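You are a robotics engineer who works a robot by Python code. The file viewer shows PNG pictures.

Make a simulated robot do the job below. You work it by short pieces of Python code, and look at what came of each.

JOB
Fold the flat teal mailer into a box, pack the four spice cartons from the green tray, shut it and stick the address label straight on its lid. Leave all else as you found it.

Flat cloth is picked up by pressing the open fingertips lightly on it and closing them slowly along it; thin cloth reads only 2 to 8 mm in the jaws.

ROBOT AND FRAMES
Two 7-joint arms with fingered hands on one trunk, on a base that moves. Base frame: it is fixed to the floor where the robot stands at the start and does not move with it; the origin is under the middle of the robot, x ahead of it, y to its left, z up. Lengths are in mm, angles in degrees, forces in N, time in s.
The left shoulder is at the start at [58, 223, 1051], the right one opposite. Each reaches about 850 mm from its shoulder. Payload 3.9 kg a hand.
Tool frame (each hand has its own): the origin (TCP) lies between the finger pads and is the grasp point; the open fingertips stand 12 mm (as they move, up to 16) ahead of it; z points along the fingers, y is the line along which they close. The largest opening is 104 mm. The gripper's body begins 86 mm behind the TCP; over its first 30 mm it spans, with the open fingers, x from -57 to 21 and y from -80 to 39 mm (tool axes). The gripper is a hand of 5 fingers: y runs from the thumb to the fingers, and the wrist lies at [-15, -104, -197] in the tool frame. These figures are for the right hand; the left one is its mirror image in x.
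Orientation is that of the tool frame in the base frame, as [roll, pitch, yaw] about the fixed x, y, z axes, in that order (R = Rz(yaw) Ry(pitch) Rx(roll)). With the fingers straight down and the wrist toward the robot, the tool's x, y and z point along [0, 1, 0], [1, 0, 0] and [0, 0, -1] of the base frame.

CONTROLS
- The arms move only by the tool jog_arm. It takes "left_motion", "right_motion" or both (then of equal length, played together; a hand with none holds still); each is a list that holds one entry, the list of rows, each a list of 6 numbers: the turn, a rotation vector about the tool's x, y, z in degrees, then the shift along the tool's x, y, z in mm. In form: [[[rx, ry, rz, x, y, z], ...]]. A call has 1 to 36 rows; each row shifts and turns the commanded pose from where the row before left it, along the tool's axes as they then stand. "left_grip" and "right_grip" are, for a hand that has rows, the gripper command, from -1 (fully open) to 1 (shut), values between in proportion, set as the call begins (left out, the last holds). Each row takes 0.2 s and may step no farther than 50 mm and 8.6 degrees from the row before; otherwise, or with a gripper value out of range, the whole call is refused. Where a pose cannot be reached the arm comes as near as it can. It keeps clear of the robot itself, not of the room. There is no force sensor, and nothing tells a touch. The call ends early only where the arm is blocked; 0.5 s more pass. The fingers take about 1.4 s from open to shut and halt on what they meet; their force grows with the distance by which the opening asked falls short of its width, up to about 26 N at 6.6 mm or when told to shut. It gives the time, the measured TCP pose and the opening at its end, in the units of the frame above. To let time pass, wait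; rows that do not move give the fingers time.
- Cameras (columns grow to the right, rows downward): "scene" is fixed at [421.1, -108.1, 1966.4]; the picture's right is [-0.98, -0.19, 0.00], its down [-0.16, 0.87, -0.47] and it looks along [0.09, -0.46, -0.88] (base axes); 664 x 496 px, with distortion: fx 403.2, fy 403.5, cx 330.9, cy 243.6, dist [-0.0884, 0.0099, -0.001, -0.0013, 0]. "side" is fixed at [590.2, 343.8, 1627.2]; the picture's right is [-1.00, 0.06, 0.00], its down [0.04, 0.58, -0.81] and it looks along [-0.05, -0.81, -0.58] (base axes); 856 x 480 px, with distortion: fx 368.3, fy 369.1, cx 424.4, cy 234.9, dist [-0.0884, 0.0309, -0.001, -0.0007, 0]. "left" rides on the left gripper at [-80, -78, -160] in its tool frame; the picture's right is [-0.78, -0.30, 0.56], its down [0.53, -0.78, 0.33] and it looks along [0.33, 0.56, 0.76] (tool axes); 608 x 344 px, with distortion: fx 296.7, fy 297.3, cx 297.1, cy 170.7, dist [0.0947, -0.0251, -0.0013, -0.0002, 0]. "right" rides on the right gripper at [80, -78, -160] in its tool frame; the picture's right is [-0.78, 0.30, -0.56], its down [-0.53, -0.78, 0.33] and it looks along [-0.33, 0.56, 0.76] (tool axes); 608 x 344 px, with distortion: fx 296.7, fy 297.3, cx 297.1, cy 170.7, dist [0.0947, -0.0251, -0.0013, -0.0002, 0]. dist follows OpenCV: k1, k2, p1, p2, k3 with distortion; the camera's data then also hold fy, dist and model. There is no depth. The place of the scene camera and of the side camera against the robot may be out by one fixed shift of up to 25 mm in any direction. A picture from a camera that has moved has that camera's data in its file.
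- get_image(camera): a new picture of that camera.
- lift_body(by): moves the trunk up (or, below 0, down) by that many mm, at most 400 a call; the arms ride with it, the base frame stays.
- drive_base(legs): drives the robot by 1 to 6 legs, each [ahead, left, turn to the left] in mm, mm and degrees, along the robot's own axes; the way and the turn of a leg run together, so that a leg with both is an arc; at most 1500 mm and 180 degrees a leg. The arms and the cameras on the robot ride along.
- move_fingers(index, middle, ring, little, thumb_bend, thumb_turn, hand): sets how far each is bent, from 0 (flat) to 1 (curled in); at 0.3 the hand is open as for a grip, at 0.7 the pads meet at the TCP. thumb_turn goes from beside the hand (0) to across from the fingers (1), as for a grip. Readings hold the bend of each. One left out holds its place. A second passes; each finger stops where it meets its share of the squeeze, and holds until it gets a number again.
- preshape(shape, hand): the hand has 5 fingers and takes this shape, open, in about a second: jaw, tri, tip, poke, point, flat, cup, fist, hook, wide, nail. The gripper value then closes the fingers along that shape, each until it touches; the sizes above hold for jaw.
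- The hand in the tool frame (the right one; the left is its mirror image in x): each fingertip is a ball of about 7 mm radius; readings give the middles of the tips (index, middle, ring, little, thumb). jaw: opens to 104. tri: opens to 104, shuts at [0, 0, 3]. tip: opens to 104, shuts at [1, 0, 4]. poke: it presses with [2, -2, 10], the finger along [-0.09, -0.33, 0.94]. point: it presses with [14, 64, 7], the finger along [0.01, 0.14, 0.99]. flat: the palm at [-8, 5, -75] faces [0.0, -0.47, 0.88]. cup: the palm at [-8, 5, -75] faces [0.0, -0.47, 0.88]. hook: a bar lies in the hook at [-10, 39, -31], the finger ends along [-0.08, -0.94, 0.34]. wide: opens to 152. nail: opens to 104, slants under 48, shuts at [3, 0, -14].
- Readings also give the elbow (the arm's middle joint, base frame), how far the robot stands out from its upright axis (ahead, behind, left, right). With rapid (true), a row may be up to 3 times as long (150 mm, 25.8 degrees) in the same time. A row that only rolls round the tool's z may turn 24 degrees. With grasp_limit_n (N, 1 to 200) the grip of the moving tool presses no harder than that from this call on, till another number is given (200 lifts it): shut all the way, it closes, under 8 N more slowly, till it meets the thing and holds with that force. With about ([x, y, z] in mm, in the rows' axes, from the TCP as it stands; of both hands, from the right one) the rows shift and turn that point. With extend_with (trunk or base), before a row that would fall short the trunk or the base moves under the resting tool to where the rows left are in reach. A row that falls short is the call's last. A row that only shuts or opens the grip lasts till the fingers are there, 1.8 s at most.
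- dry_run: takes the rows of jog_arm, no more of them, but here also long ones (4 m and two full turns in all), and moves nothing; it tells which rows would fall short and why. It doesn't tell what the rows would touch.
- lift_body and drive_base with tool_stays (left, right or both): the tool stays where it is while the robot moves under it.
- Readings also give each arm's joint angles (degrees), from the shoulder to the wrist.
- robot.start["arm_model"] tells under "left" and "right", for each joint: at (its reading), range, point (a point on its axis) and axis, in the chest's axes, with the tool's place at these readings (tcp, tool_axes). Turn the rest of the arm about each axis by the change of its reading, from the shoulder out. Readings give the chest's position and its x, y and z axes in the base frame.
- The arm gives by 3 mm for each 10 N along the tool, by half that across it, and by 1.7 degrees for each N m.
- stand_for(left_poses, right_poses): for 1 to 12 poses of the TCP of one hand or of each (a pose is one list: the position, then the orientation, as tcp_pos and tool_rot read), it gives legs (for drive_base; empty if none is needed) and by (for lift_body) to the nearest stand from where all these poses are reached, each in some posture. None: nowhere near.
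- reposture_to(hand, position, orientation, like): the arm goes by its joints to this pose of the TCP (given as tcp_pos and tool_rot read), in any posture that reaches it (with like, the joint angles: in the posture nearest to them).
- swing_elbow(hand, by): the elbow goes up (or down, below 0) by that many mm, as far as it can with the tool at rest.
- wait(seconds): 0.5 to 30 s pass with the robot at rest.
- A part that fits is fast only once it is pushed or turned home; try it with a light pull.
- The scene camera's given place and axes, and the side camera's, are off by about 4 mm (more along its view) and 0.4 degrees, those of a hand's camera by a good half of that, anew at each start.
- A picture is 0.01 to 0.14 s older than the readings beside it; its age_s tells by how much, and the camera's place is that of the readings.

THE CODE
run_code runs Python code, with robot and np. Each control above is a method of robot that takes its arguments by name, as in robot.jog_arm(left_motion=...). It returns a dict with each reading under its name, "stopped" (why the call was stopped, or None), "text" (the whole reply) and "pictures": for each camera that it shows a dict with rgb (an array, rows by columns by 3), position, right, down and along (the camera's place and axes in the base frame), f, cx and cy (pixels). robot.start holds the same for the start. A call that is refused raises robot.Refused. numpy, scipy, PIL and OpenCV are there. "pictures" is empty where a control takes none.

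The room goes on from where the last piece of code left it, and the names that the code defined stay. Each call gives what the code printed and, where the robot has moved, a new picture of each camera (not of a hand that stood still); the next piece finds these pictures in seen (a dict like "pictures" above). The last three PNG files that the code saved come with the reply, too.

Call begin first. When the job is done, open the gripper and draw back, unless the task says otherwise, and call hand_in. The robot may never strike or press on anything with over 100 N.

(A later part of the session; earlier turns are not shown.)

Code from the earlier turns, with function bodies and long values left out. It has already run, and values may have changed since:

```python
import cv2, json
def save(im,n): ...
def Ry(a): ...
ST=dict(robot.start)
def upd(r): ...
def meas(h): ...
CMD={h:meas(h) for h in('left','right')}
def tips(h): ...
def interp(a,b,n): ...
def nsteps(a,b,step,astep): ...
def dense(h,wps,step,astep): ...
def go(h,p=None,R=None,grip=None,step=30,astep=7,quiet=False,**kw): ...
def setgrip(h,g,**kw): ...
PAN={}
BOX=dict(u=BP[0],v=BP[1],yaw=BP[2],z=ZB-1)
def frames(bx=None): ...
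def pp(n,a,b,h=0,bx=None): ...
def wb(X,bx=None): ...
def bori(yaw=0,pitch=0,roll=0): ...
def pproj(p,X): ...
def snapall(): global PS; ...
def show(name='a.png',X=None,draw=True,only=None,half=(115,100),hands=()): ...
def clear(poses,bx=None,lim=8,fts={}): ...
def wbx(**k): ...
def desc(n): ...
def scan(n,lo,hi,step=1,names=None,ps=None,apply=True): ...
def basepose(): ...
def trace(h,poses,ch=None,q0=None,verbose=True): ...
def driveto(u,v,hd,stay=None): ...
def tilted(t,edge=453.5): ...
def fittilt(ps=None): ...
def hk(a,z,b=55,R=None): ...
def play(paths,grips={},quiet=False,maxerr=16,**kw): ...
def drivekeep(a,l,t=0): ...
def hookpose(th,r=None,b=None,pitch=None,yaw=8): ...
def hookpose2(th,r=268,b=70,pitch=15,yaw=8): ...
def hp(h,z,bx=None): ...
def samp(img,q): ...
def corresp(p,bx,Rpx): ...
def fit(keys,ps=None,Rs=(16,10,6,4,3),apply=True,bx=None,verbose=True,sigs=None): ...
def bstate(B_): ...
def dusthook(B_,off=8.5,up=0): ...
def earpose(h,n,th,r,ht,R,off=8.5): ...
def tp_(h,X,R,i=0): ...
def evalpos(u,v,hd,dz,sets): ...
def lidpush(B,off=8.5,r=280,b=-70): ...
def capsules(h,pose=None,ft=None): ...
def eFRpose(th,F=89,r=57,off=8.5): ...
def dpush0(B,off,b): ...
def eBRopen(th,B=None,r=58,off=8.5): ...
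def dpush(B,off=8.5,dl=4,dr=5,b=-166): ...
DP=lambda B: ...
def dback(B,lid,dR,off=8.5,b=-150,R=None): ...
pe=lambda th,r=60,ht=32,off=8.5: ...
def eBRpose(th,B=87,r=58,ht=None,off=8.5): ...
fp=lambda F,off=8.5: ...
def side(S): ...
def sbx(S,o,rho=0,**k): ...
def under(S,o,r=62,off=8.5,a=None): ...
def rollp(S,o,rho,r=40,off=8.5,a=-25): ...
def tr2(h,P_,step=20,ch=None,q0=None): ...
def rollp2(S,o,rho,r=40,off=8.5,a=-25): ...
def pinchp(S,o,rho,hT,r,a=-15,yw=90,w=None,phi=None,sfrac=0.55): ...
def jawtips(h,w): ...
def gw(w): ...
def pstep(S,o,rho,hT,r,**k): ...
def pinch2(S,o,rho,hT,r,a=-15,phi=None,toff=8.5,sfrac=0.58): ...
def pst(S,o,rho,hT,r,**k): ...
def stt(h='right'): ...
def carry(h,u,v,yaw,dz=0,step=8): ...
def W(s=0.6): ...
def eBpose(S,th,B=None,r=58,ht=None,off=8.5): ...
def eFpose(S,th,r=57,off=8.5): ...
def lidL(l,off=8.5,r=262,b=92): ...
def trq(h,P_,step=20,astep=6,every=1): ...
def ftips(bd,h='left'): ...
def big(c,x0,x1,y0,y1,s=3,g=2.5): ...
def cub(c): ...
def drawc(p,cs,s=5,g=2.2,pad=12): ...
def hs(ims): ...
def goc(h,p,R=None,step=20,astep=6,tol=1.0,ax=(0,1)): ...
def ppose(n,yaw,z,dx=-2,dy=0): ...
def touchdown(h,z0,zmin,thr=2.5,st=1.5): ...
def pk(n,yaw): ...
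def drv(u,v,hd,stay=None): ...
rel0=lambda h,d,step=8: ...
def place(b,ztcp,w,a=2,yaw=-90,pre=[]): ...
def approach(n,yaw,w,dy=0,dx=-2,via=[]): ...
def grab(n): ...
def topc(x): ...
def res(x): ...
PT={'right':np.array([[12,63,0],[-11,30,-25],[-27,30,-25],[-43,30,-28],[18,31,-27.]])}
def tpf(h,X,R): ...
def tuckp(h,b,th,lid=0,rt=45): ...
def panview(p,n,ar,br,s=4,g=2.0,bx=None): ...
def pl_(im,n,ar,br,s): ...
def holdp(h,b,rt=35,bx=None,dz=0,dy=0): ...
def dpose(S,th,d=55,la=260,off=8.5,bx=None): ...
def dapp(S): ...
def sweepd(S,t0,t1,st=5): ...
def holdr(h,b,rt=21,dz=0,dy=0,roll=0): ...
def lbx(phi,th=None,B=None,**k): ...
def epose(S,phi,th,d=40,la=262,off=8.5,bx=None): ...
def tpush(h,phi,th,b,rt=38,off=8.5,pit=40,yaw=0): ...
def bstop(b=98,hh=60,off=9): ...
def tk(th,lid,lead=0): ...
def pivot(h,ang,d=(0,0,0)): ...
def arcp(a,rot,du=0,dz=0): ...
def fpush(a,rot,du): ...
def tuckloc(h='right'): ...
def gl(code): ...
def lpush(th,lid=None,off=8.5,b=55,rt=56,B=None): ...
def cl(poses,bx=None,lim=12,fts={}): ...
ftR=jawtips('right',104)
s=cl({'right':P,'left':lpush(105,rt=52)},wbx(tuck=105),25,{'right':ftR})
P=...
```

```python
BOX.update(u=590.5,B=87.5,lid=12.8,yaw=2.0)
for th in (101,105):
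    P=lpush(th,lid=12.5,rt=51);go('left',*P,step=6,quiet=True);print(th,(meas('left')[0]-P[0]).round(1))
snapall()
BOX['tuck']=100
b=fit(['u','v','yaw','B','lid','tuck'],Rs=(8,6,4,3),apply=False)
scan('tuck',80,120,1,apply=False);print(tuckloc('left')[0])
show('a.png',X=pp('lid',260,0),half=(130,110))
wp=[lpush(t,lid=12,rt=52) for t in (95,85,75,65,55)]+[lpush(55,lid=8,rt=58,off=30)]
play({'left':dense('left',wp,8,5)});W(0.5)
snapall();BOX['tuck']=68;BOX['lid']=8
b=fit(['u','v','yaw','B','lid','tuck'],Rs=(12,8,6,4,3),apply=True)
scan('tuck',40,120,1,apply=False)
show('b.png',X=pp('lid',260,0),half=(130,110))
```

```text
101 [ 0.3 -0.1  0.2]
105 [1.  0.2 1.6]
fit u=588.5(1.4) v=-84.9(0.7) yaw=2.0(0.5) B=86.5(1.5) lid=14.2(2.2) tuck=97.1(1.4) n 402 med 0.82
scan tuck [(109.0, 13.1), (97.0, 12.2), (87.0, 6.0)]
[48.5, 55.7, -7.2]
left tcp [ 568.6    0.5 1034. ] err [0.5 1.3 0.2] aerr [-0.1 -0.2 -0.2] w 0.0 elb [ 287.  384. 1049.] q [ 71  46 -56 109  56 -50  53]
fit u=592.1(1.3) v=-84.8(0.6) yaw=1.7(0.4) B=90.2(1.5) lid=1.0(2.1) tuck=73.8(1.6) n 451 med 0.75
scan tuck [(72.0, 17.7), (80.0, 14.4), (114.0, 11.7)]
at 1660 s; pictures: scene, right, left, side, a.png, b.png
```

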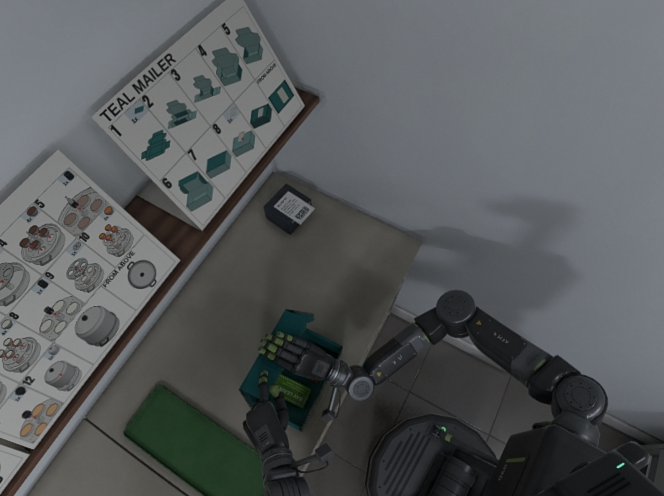

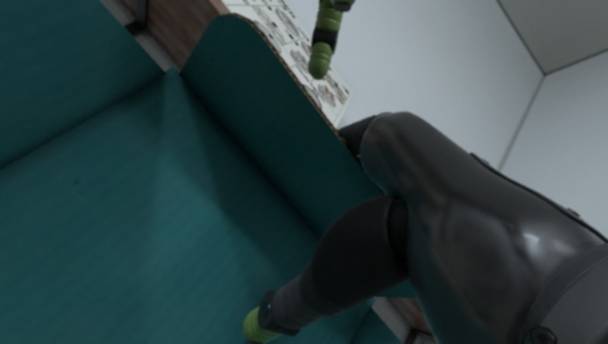

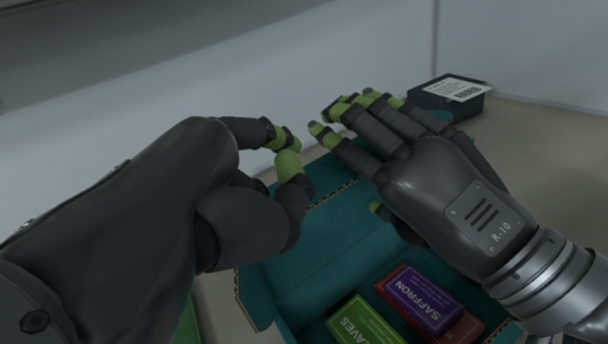

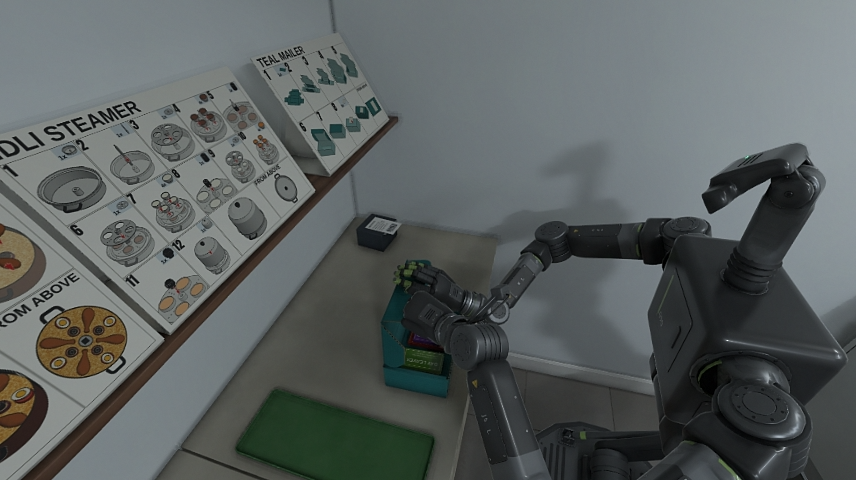

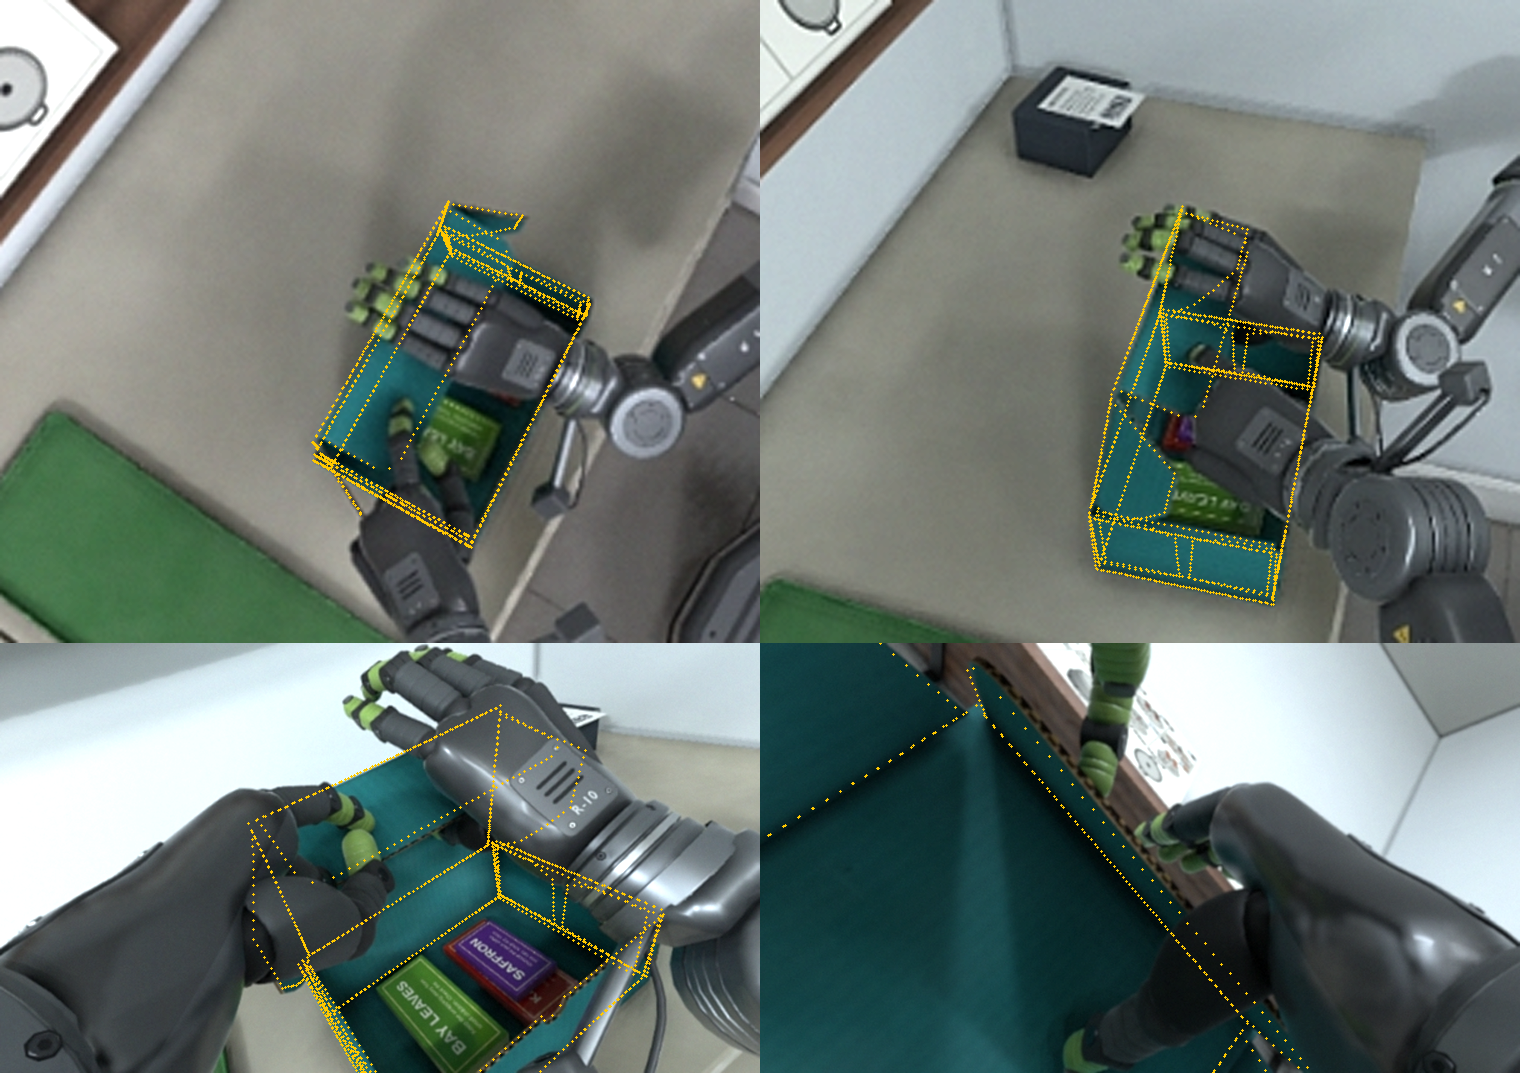

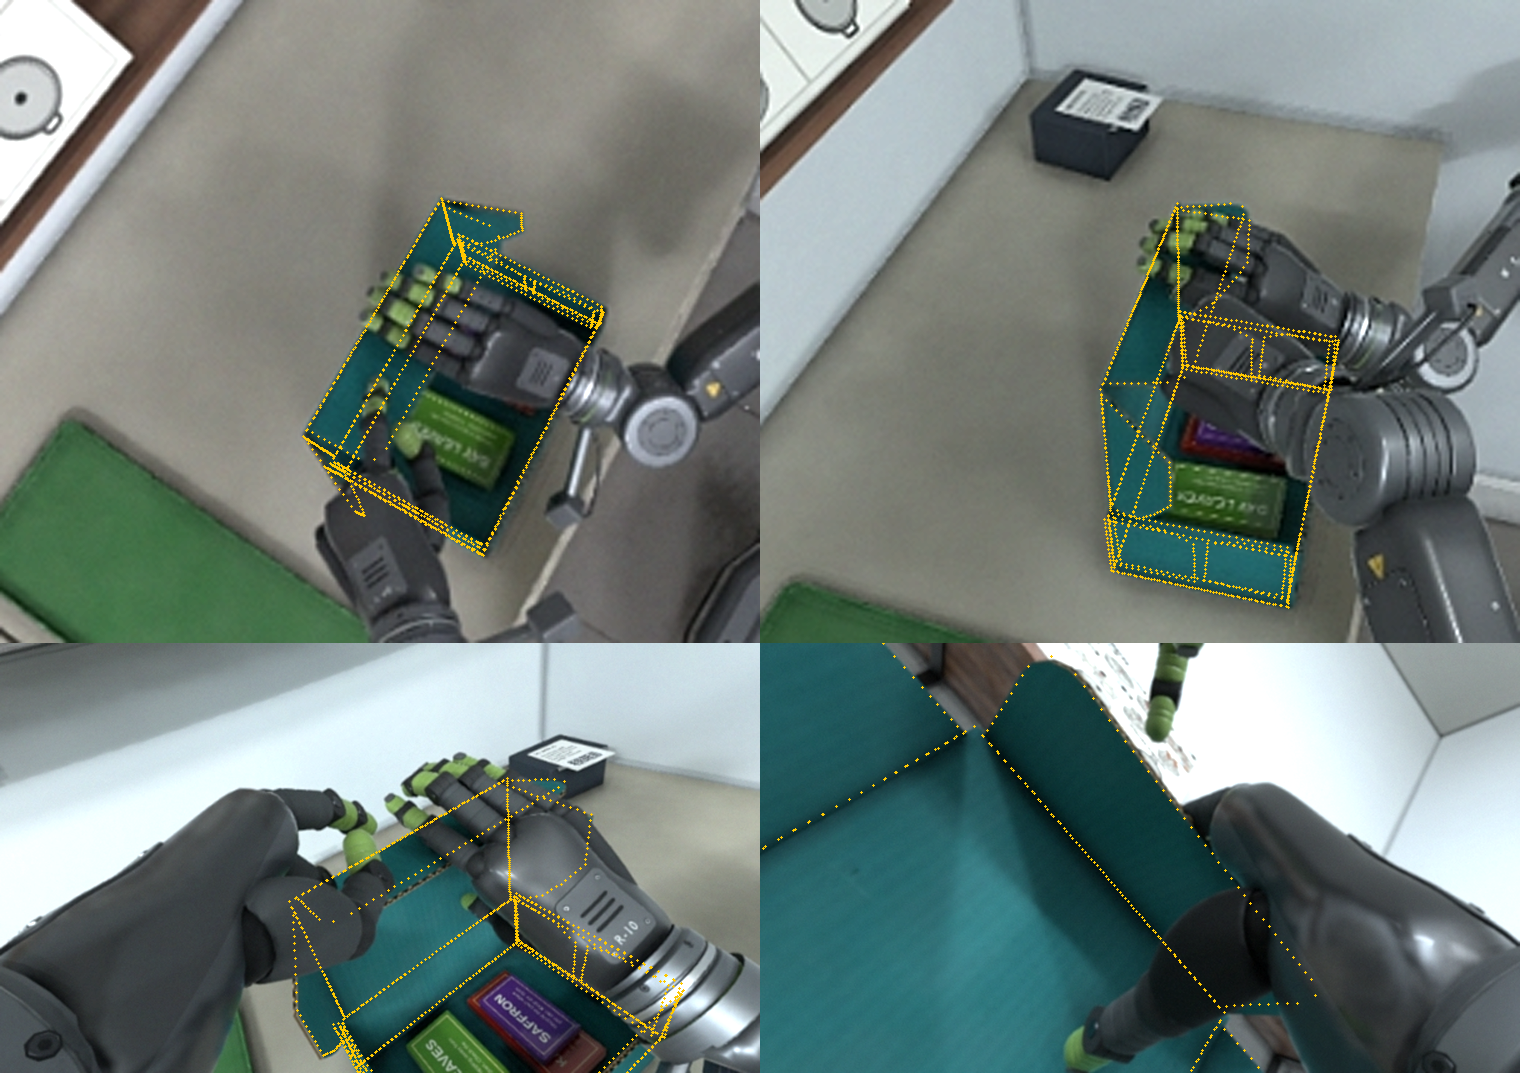

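```python
wpl=[(np.array([555,70,1050.]),bori(-22,17,-28)),(np.array([555,150,1030.]),bori(-10,5,-32))]
print(tr2('left',wpl))
play({'left':dense('left',wpl,25,5)})
p,R=CMD['right']
wpr=[(p+[-10,0,20],R),(p+[-60,0,35],Ry(10)@R),(p+[-125,-10,45],Ry(25)@R)]
for Q in dense('right',wpr,20,6): print(Q[0].round(0),clear({'right':Q},wbx(tuck=66),lim=12))
print(tr2('right',wpr))
play({'right':dense('right',wpr,12,4)})
snapall();BOX['tuck']=68
b=fit(['u','v','yaw','B','lid','tuck','dL','dR'],Rs=(12,8,6,4,3),apply=True)
scan('tuck',40,120,1,apply=False)
show('b.png',X=pp('lid',260,0),half=(130,110))
```

```text
end [ 73.  64. -53. 105.  83. -58.  46.] minm 33 maxdq 3 err 0 elbv 396..453
left tcp [ 553.   151.8 1029.7] err [-2.   1.8 -0.3] aerr [-0.1  0.2 -0. ] w 0.0 elb [ 219.  449. 1082.] q [ 71  64 -51 104  82 -59  45]
[ 639.  -93. 1001.] r.f0-tuck:7
[ 634.  -93. 1011.] 
[ 617.  -93. 1016.] 
[ 601.  -93. 1021.] 
[ 584.  -93. 1026.] 
[ 568.  -96. 1029.] 
[ 552.  -98. 1031.] 
[ 535. -101. 1034.] 
[ 519. -103. 1036.] 
end [ 42.  17. -48. 127. -20. -70.  33.] minm 17 maxdq 20 err 0 elbv -376..-363
right tcp [ 520.3 -103.2 1034.2] err [ 1.1  0.  -2. ] aerr [-0.  -0.1  0.1] w 101.3 elb [ 273. -439. 1038.] q [ 75  31 -82 126 -14 -81  68]
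fit u=594.4(0.5) v=-85.2(0.5) yaw=1.9(0.2) B=92.4(1.2) lid=-2.8(1.9) tuck=77.3(0.9) dL=62.5(0.8) dR=67.2(1.7) n 990 med 0.83
scan tuck [(78.0, 47.5), (44.0, 21.1), (110.0, 14.6)]
at 1665 s; pictures: scene, right, left, side, b.png
```

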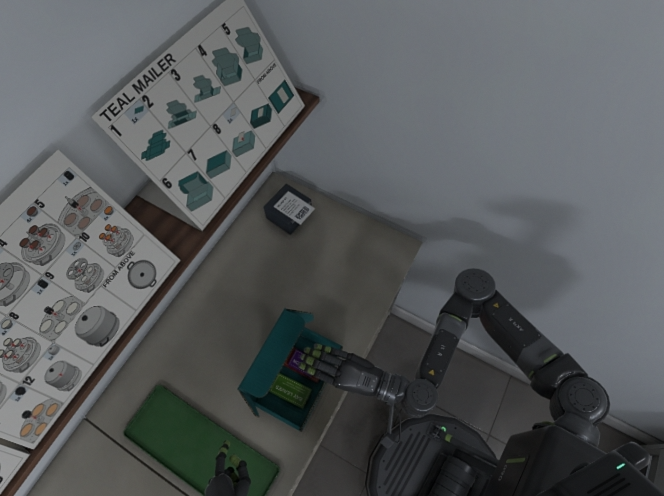

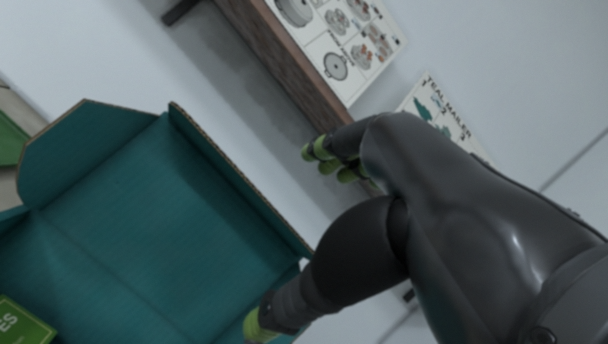

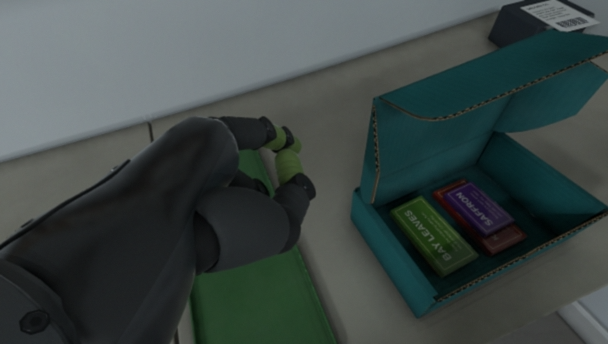

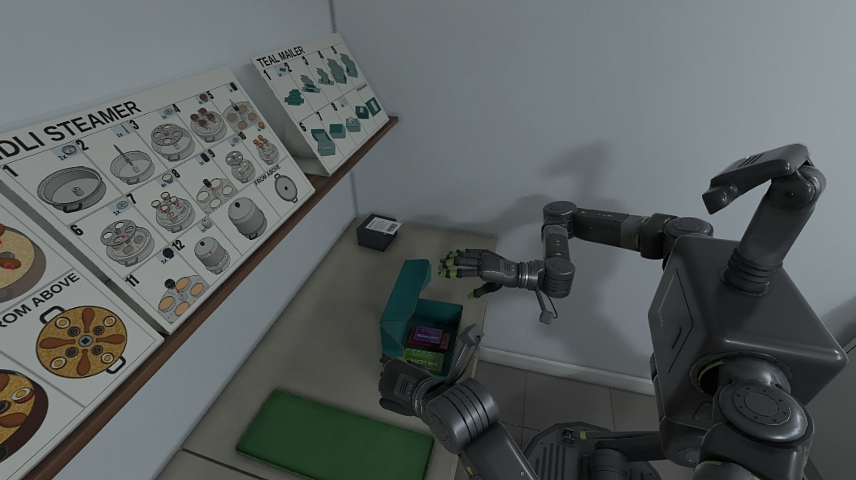

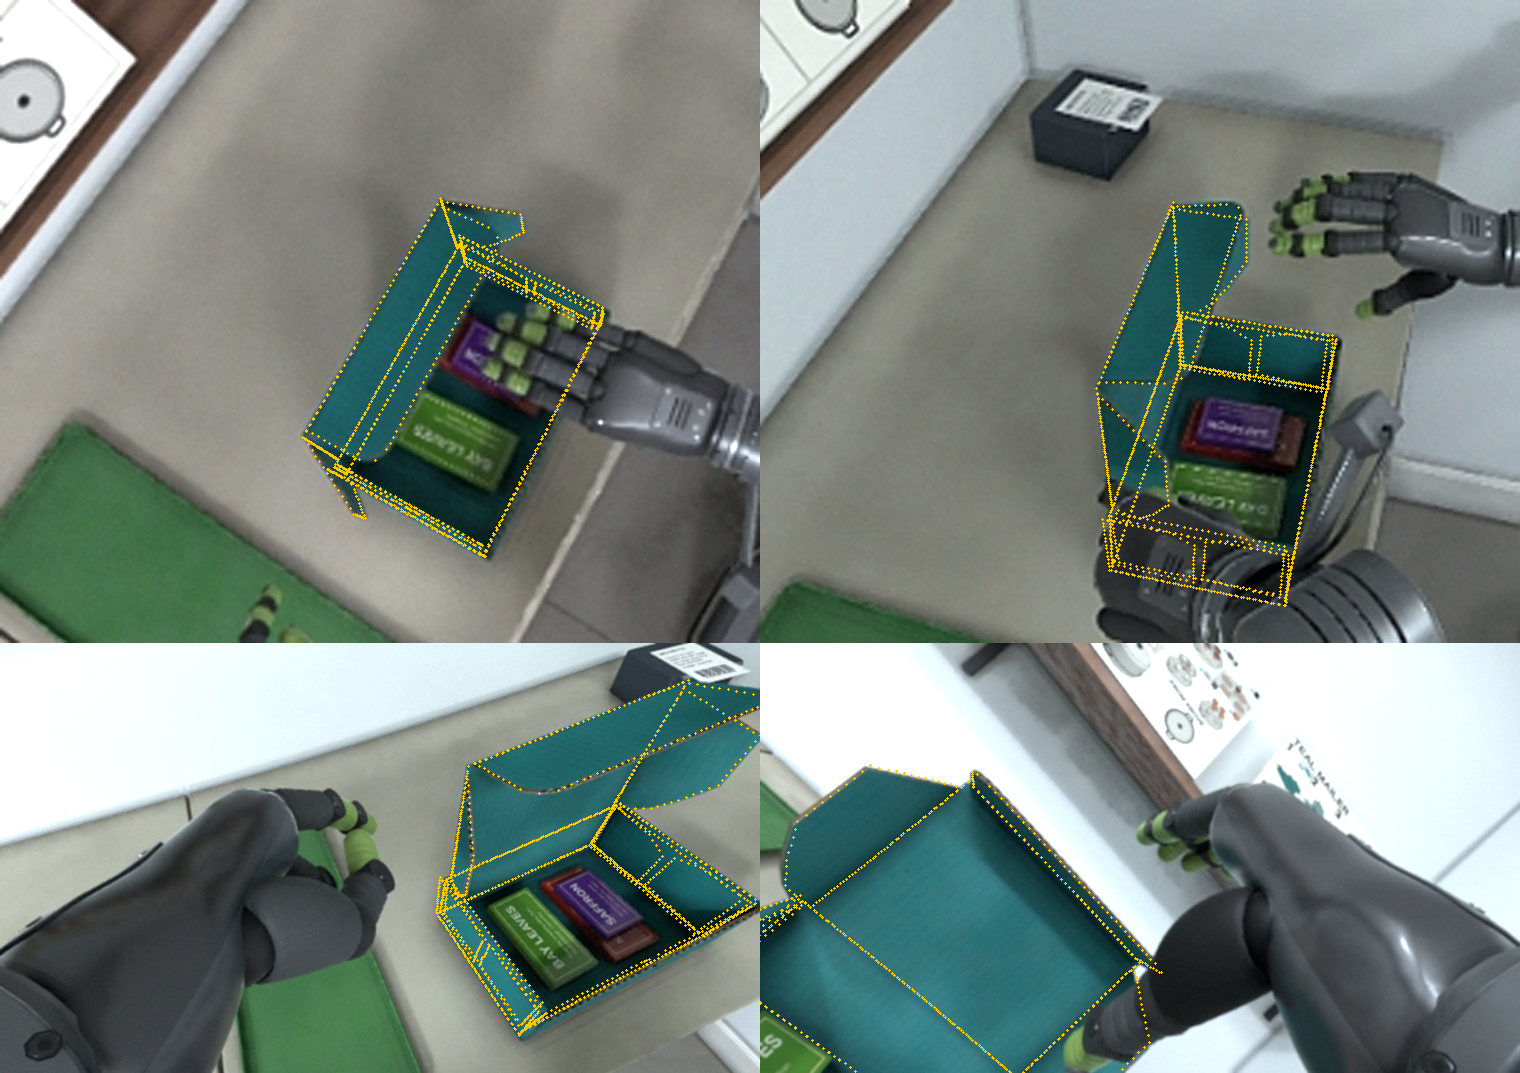

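```python
wpr=[(np.array([520,-200,1040.]),bori(5,35,15)),(np.array([550,-320,1000.]),bori(5,5,34))]
print(tr2('right',wpr))
for Q in dense('right',wpr,40,10): print(Q[0].round(0),clear({'right':Q},lim=25))
upd(robot.preshape(shape='point',hand='right'));W(0.5)
print(ST['right_fingertips'],ST['right_bend'],PT['right'])
play({'right':dense('right',wpr,25,5),'left':dense('left',[(np.array([555,160,1000.]),bori(-5,0,-34))],10,4)})
snapall()
BOX.update(u=591.5,B=88,lid=2)
b=fit(['u','v','yaw','B','F','lid','tuck','dL','dR'],Rs=(8,6,4,3),apply=True)
show('b.png',X=pp('lid',200,0),half=(130,110))
```

```text
end [ 66.  56. -46.  91.  89. -59.  27.] minm 15 maxdq 15 err 0 elbv -549..-439
[ 519. -127. 1037.] 
[ 520. -152. 1038.] 
[ 520. -176. 1039.] 
[ 520. -200. 1040.] 
[ 528. -230. 1030.] 
[ 535. -260. 1020.] 
[ 542. -290. 1010.] 
[ 550. -320. 1000.] 
[[14.3, 63.2, -0.2], [-10.0, -7.3, -57.6], [-25.2, -9.4, -62.9], [-36.6, -9.9, -66.6], [17.3, 30.7, -27.3]] [0.29, 1.0, 1.0, 1.0, 0.98, 0.87] [[ 13.9  62.9   0.1]
 [ -9.5  -6.5 -58.2]
 [-25.5 -10.4 -62.1]
 [-37.2  -9.9 -66.9]
 [ 18.3  30.3 -27.1]]
right tcp [ 551.2 -320.7 1001.1] err [ 1.2 -0.7  1.1] aerr [-0.2 -0.2 -0.1] w 96.1 elb [ 164. -555. 1089.] q [ 78  60 -64  91  96 -51  27]
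left tcp [555.7 161.7 998.7] err [ 0.7  1.7 -1.3] aerr [-0.2 -0.2 -0.2] w 0.0 elb [ 213.  454. 1080.] q [ 69  65 -54 102  84 -56  46]
fit u=595.0(0.6) v=-85.9(0.4) yaw=1.9(0.2) B=91.8(1.0) F=86.2(0.6) lid=-1.9(1.6) tuck=77.5(1.0) dL=63.2(1.1) dR=67.5(1.0) n 1248 med 0.78
at 1671 s; pictures: scene, right, left, side, b.png
```

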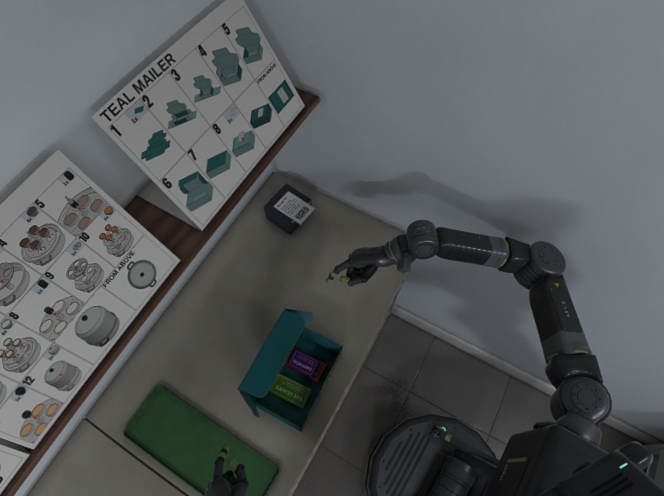

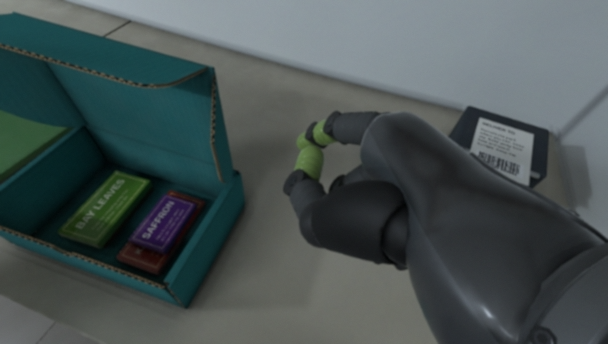

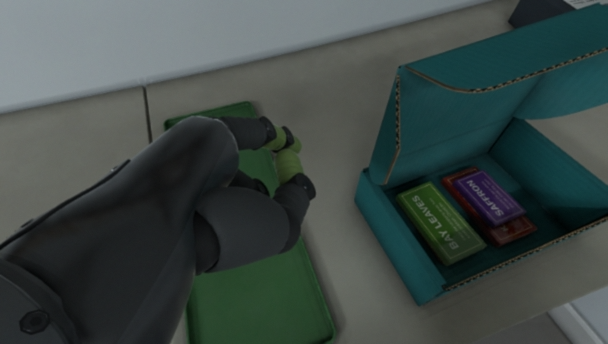

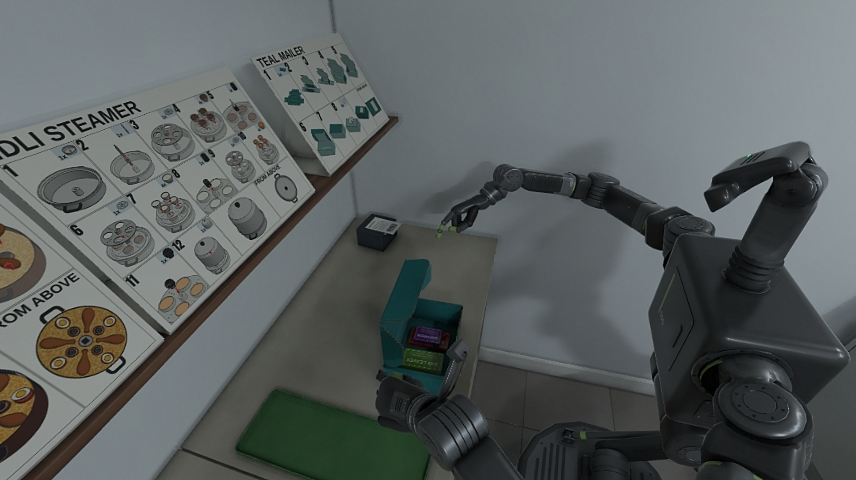

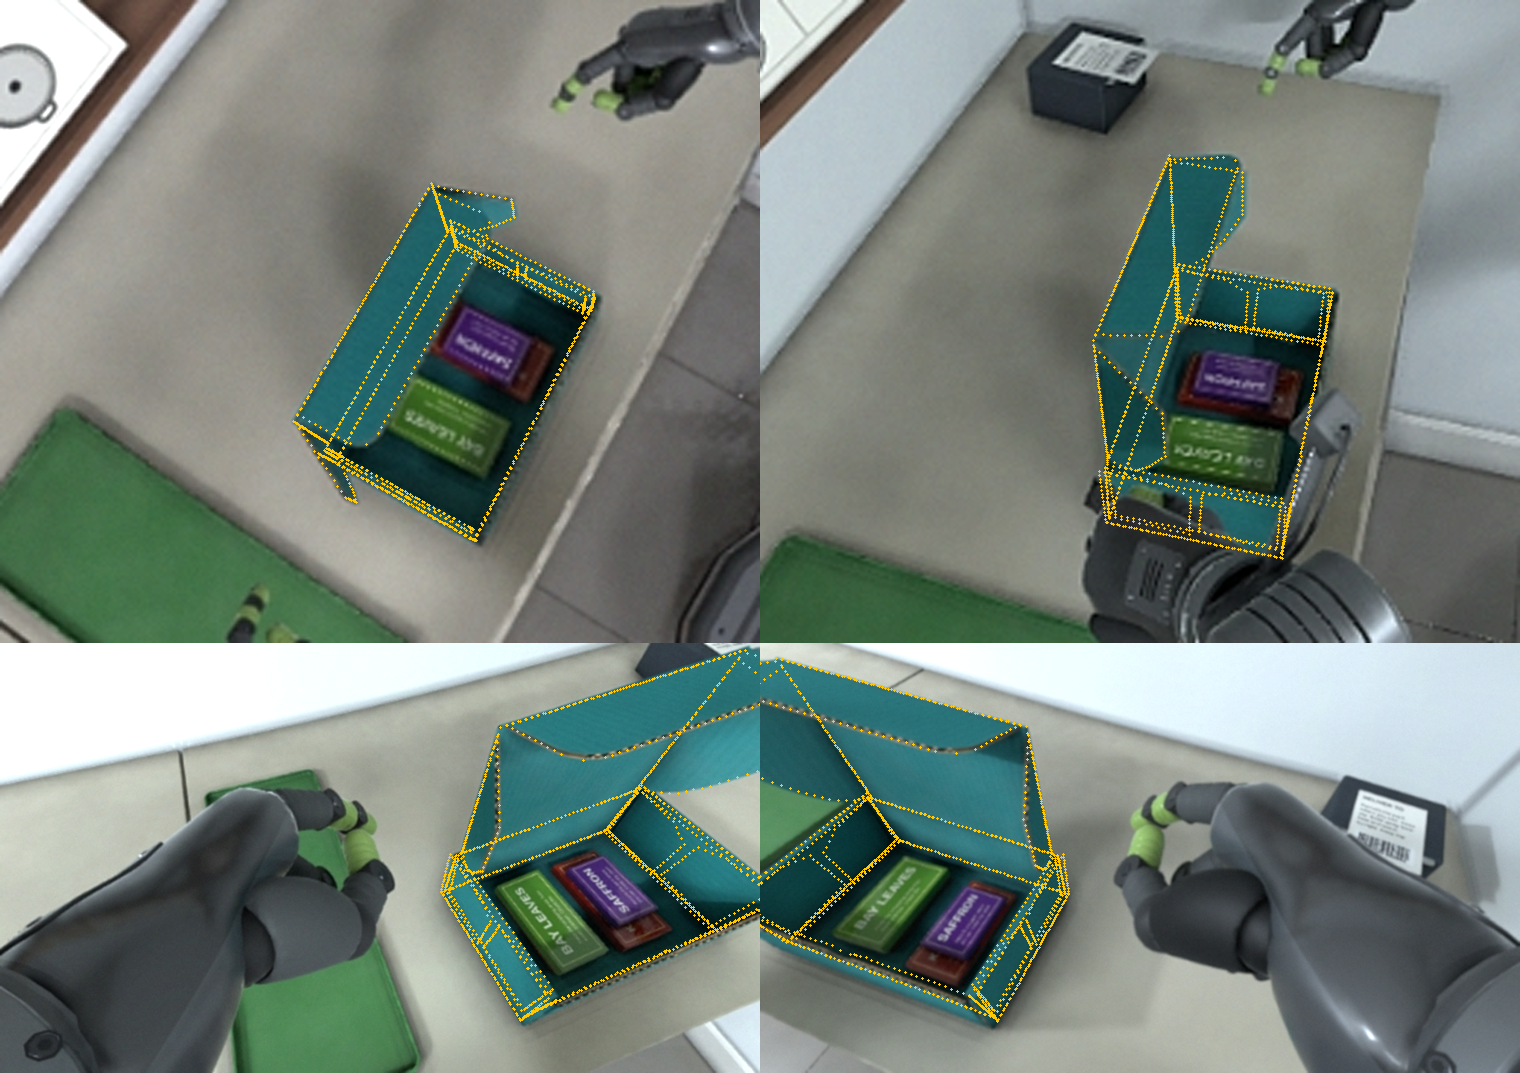

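```python
for u0 in (584,588,591):
    bx=wbx(u=u0,B=87,F=88,lid=3)
    b=fit(['u','v','yaw','B','F','lid','tuck','z'],Rs=(5,4,3),apply=False,bx=bx)
BOX.update(u=589,B=87.5,F=88,lid=2.5)
def ovl(c,x0,x1,y0,y1,s=4,g=1.9,only=None):
    p=PS[c];im=big(c,x0,x1,y0,y1,s,g).copy();F=frames()
    for n in (only or PAN):
        R,t=F[n];Q=PAN[n]['poly']@R.T+t;Q=np.vstack([Q,Q[:1]])
        pts=np.vstack([np.linspace(Q[i],Q[i+1],max(2,int(np.linalg.norm(Q[i+1]-Q[i])/5))) for i in range(len(Q)-1)])
        uv,_=pproj(p,pts)
        for x,y in uv: cv2.circle(im,(int(round((x-x0+.5)*s-.5)),int(round((y-y0+.5)*s-.5))),1,(255,200,0),-1)
    return im
N=['base','F','B','oL','oR','iL','iR','lid']
save(np.vstack([np.hstack([ovl('left',340,608,90,320,3,1.9,N),ovl('right',0,268,90,320,3,1.7,N)]),np.hstack([big('left',340,608,90,320,3,1.9),big('right',0,268,90,320,3,1.7)])]),'a.png')
```

```text
fit u=587.0(0.4) v=-86.0(0.4) yaw=1.7(0.2) B=85.5(1.0) F=89.1(0.9) lid=4.8(1.5) tuck=77.3(1.0) z=784.9(0.5) n 1301 med 0.88
fit u=587.1(0.4) v=-86.0(0.4) yaw=1.7(0.2) B=85.5(1.0) F=89.1(0.9) lid=4.8(1.5) tuck=77.3(1.0) z=784.9(0.5) n 1301 med 0.9
fit u=594.9(0.6) v=-85.7(0.4) yaw=1.8(0.2) B=91.5(1.1) F=86.2(0.6) lid=-1.2(1.6) tuck=77.4(1.0) z=785.0(0.5) n 1268 med 0.78
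at 1671 s; pictures: a.png
```

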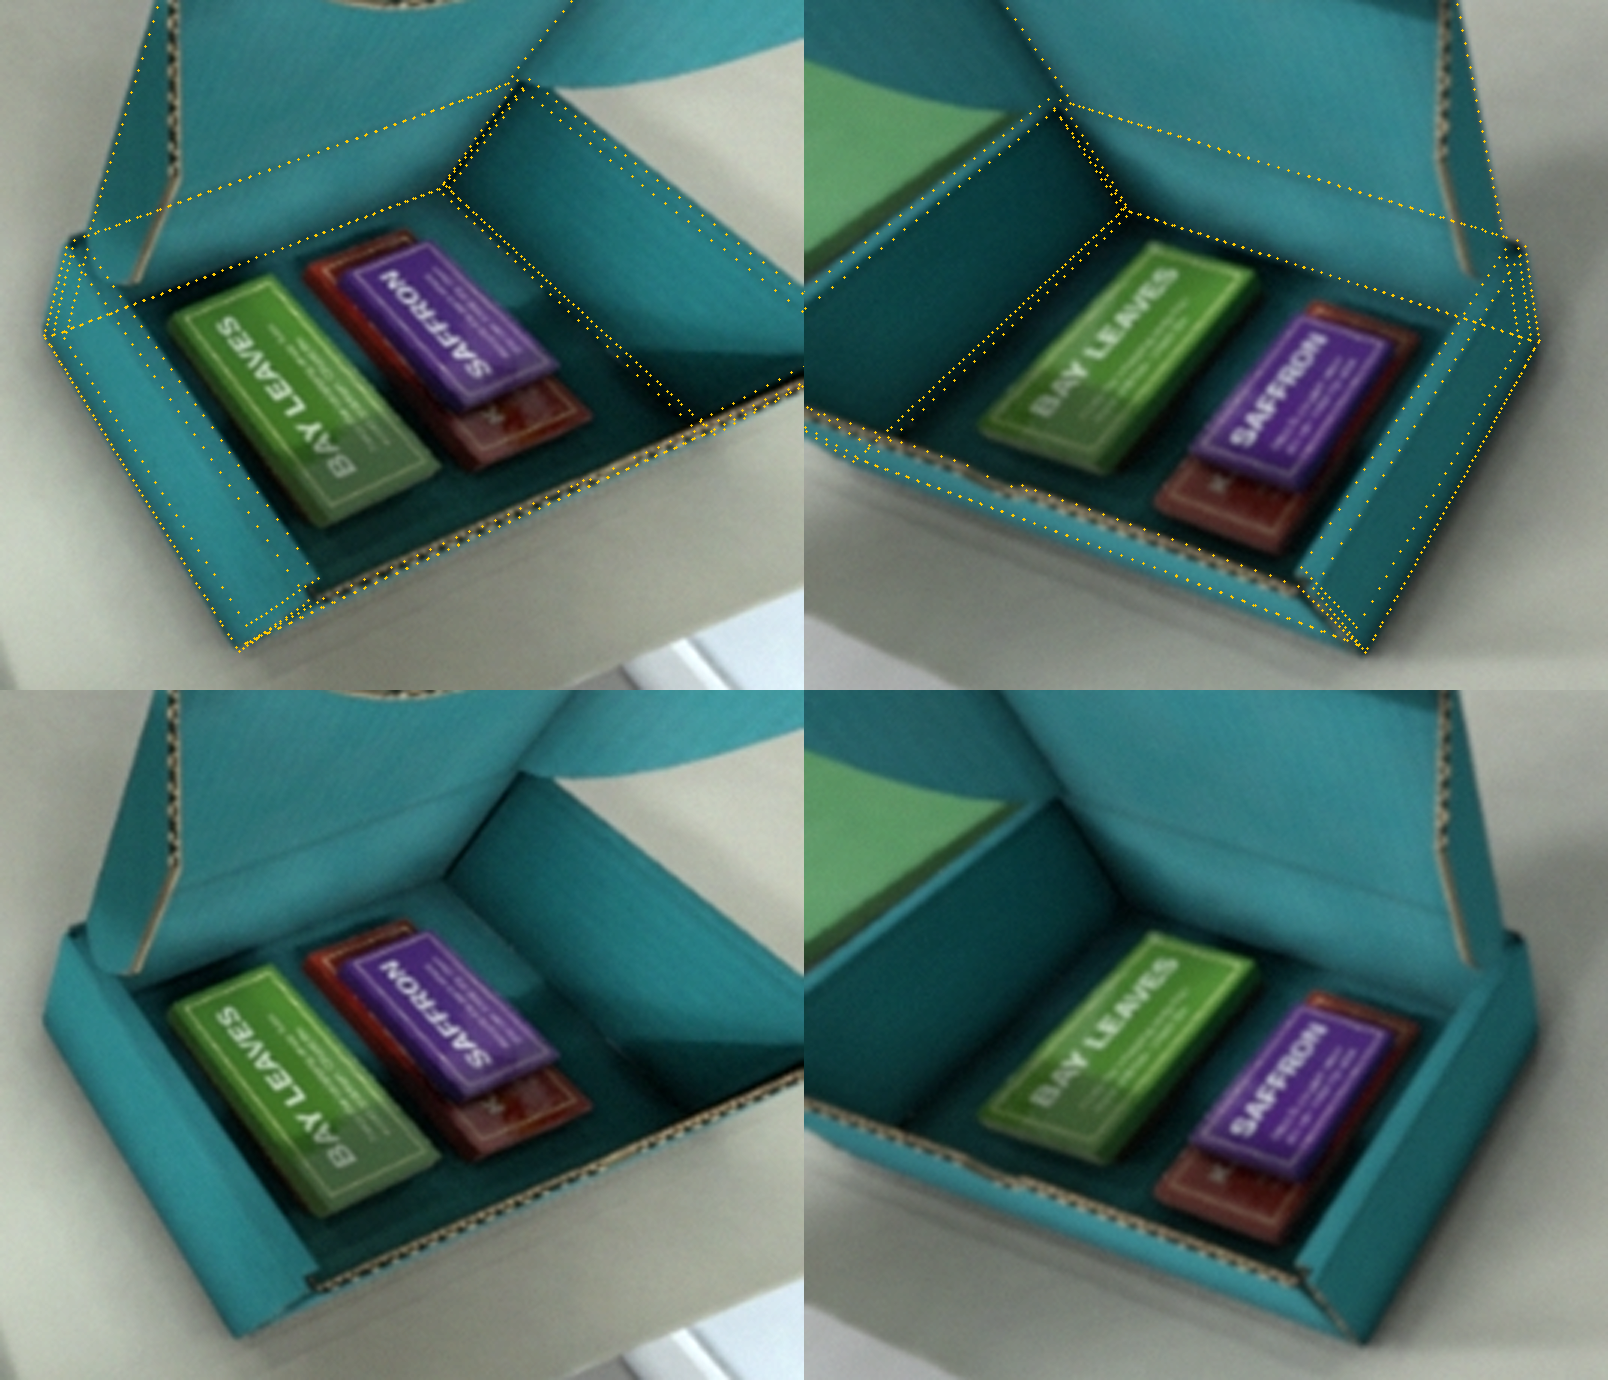

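```python
BOX.update(u=587.1,v=-86,yaw=1.7,B=85.5,F=89.1,lid=4.8,tuck=77.3,z=784.9)
def ep2(phi,th,off=8.5,d=29,la=268,thL=None):
    out={}
    for S in 'LR':
        out[side(S)[0]]=epose(S,phi,th if (S=='R' or thL is None) else thL,d=d,la=la,off=off)[0]
    return out,lbx(phi,dL=th,dR=th)
seq=[(0,65,35),(0,65,8.5),(0,80,8.5),(0,96,8.5),(10,96,8.5),(25,96,8.5),(40,96,8.5),(55,96,8.5)]
for s in seq:
    Q,bx=ep2(*s);print(s,Q['left'][0].round(0),Q['right'][0].round(0),clear(Q,bx,lim=12))
for h in('left','right'): print(tr2(h,[ep2(*s)[0][h] for s in seq]))
print(basepose())
```

```text
(0, 65, 35) [590.  86. 970.] [ 600. -258.  970.] HANDS f0-f0:292
(0, 65, 8.5) [579.  62. 970.] [ 588. -234.  970.] l.f0-dL:-1 l.th-dL:11 r.f0-dR:-1 r.th-dR:10 HANDS f0-f0:244
(0, 80, 8.5) [575.  55. 970.] [ 584. -228.  970.] l.f0-dL:0 r.f0-dR:-1 HANDS f0-f0:230
(0, 96, 8.5) [573.  47. 970.] [ 581. -220.  970.] l.f0-dL:0 r.f0-dR:-1 HANDS f0-f0:214
(10, 96, 8.5) [552.  45. 962.] [ 560. -219.  962.] l.f0-dL:0 r.f0-dR:-1 HANDS f0-f0:214
(25, 96, 8.5) [524.  42. 942.] [ 532. -218.  942.] l.f0-dL:0 r.f0-dR:-1 HANDS f0-f0:214
(40, 96, 8.5) [503.  39. 917.] [ 510. -216.  917.] l.f0-dL:0 r.f0-dR:-1 HANDS f0-f0:214
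(55, 96, 8.5) [488.  37. 886.] [ 496. -214.  886.] l.f0-dL:0 r.f0-dR:-1 HANDS f0-f0:214
end [ 38.  51. -46. 124.  30. -55.  81.] minm 19 maxdq 6 err 0 elbv 395..446
end [ 45.  54. -49. 112.  57. -41.  54.] minm 32 maxdq 9 err 0 elbv -537..-481
(np.float64(-0.9735659419253189), np.float64(-40.79279555701868), -4.600000000000001)
at 1671 s; pictures: none, as the robot has not moved
```

```python
def both(seq,step=8,astep=4,**k):
    P={h:[] for h in('left','right')};cur={h:CMD[h] for h in P}
    for Q in seq:
        n=max(nsteps(cur[h],Q[h],step,astep) for h in P)
        for h in P: P[h]+=interp(cur[h],Q[h],n);cur[h]=Q[h]
    return play(P,**k)
def flaploc(S):
    h,sg=side(S);R_,t_=frames()['d'+S];x=(tips(h)[0]-t_)@R_;return (round(x[0]),round(sg*x[1]-110),round(x[2],1))
both([ep2(0,65,35)[0]],step=20)
both([ep2(0,65,14)[0]],step=6)
print(flaploc('L'),flaploc('R'))
both([ep2(0,t)[0] for t in (67,75,85,95)],step=3)
snapall();BOX.update(dL=94,dR=94)
b=fit(['u','v','yaw','B','lid','tuck','dL','dR'],Rs=(8,6,4,3),apply=True)
print(flaploc('L'),flaploc('R'))
show('b.png',X=pp('lid',200,0),half=(130,110))
```

```text
left tcp [589.5  86.7 969.4] err [-0.3  0.6 -1. ] aerr [ 0.2  0.1 -0.3] w 0.0 elb [ 265.  404. 1055.] q [ 70  52 -57  95  77 -56  50]
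right tcp [ 600.9 -258.8  971.3] err [ 0.8 -1.1  0.9] aerr [ 0.  -0.1  0.1] w 96.1 elb [ 238. -496. 1080.] q [ 79  44 -66  75  97 -56  24]
left tcp [581.2  67.7 969.9] err [-0.2  0.9 -0.5] aerr [ 0.2  0.1 -0.3] w 0.0 elb [ 274.  400. 1051.] q [ 70  50 -58  98  74 -56  54]
right tcp [ 591.7 -238.5  971. ] err [1.1 0.4 0.6] aerr [ 0.  -0.1  0.1] w 96.1 elb [ 233. -500. 1075.] q [ 79  44 -67  79  94 -55  28]
(268, 31, np.float64(-13.1)) (269, 27, np.float64(-14.9))
left tcp [573.1  50.4 969.5] err [ 0.4  2.8 -0.9] aerr [ 0.3 -0.1  0.2] w 96.0 elb [ 278.  395. 1053.] q [ 71  49 -59 100  71 -57  59]
right tcp [ 581.9 -220.   969.4] err [ 1.1  0.2 -1. ] aerr [-0.1  0.1 -0.3] w 96.1 elb [ 234. -503. 1079.] q [ 81  44 -70  84  92 -52  34]
fit u=585.6(0.3) v=-88.2(0.5) yaw=2.0(0.2) B=88.2(1.4) lid=1.7(2.1) tuck=79.8(1.4) dL=90.1(1.5) dR=92.1(2.0) n 1106 med 0.89
(266, 26, np.float64(-12.0)) (266, 25, np.float64(-6.3))
at 1677 s; pictures: scene, right, left, side, b.png
```

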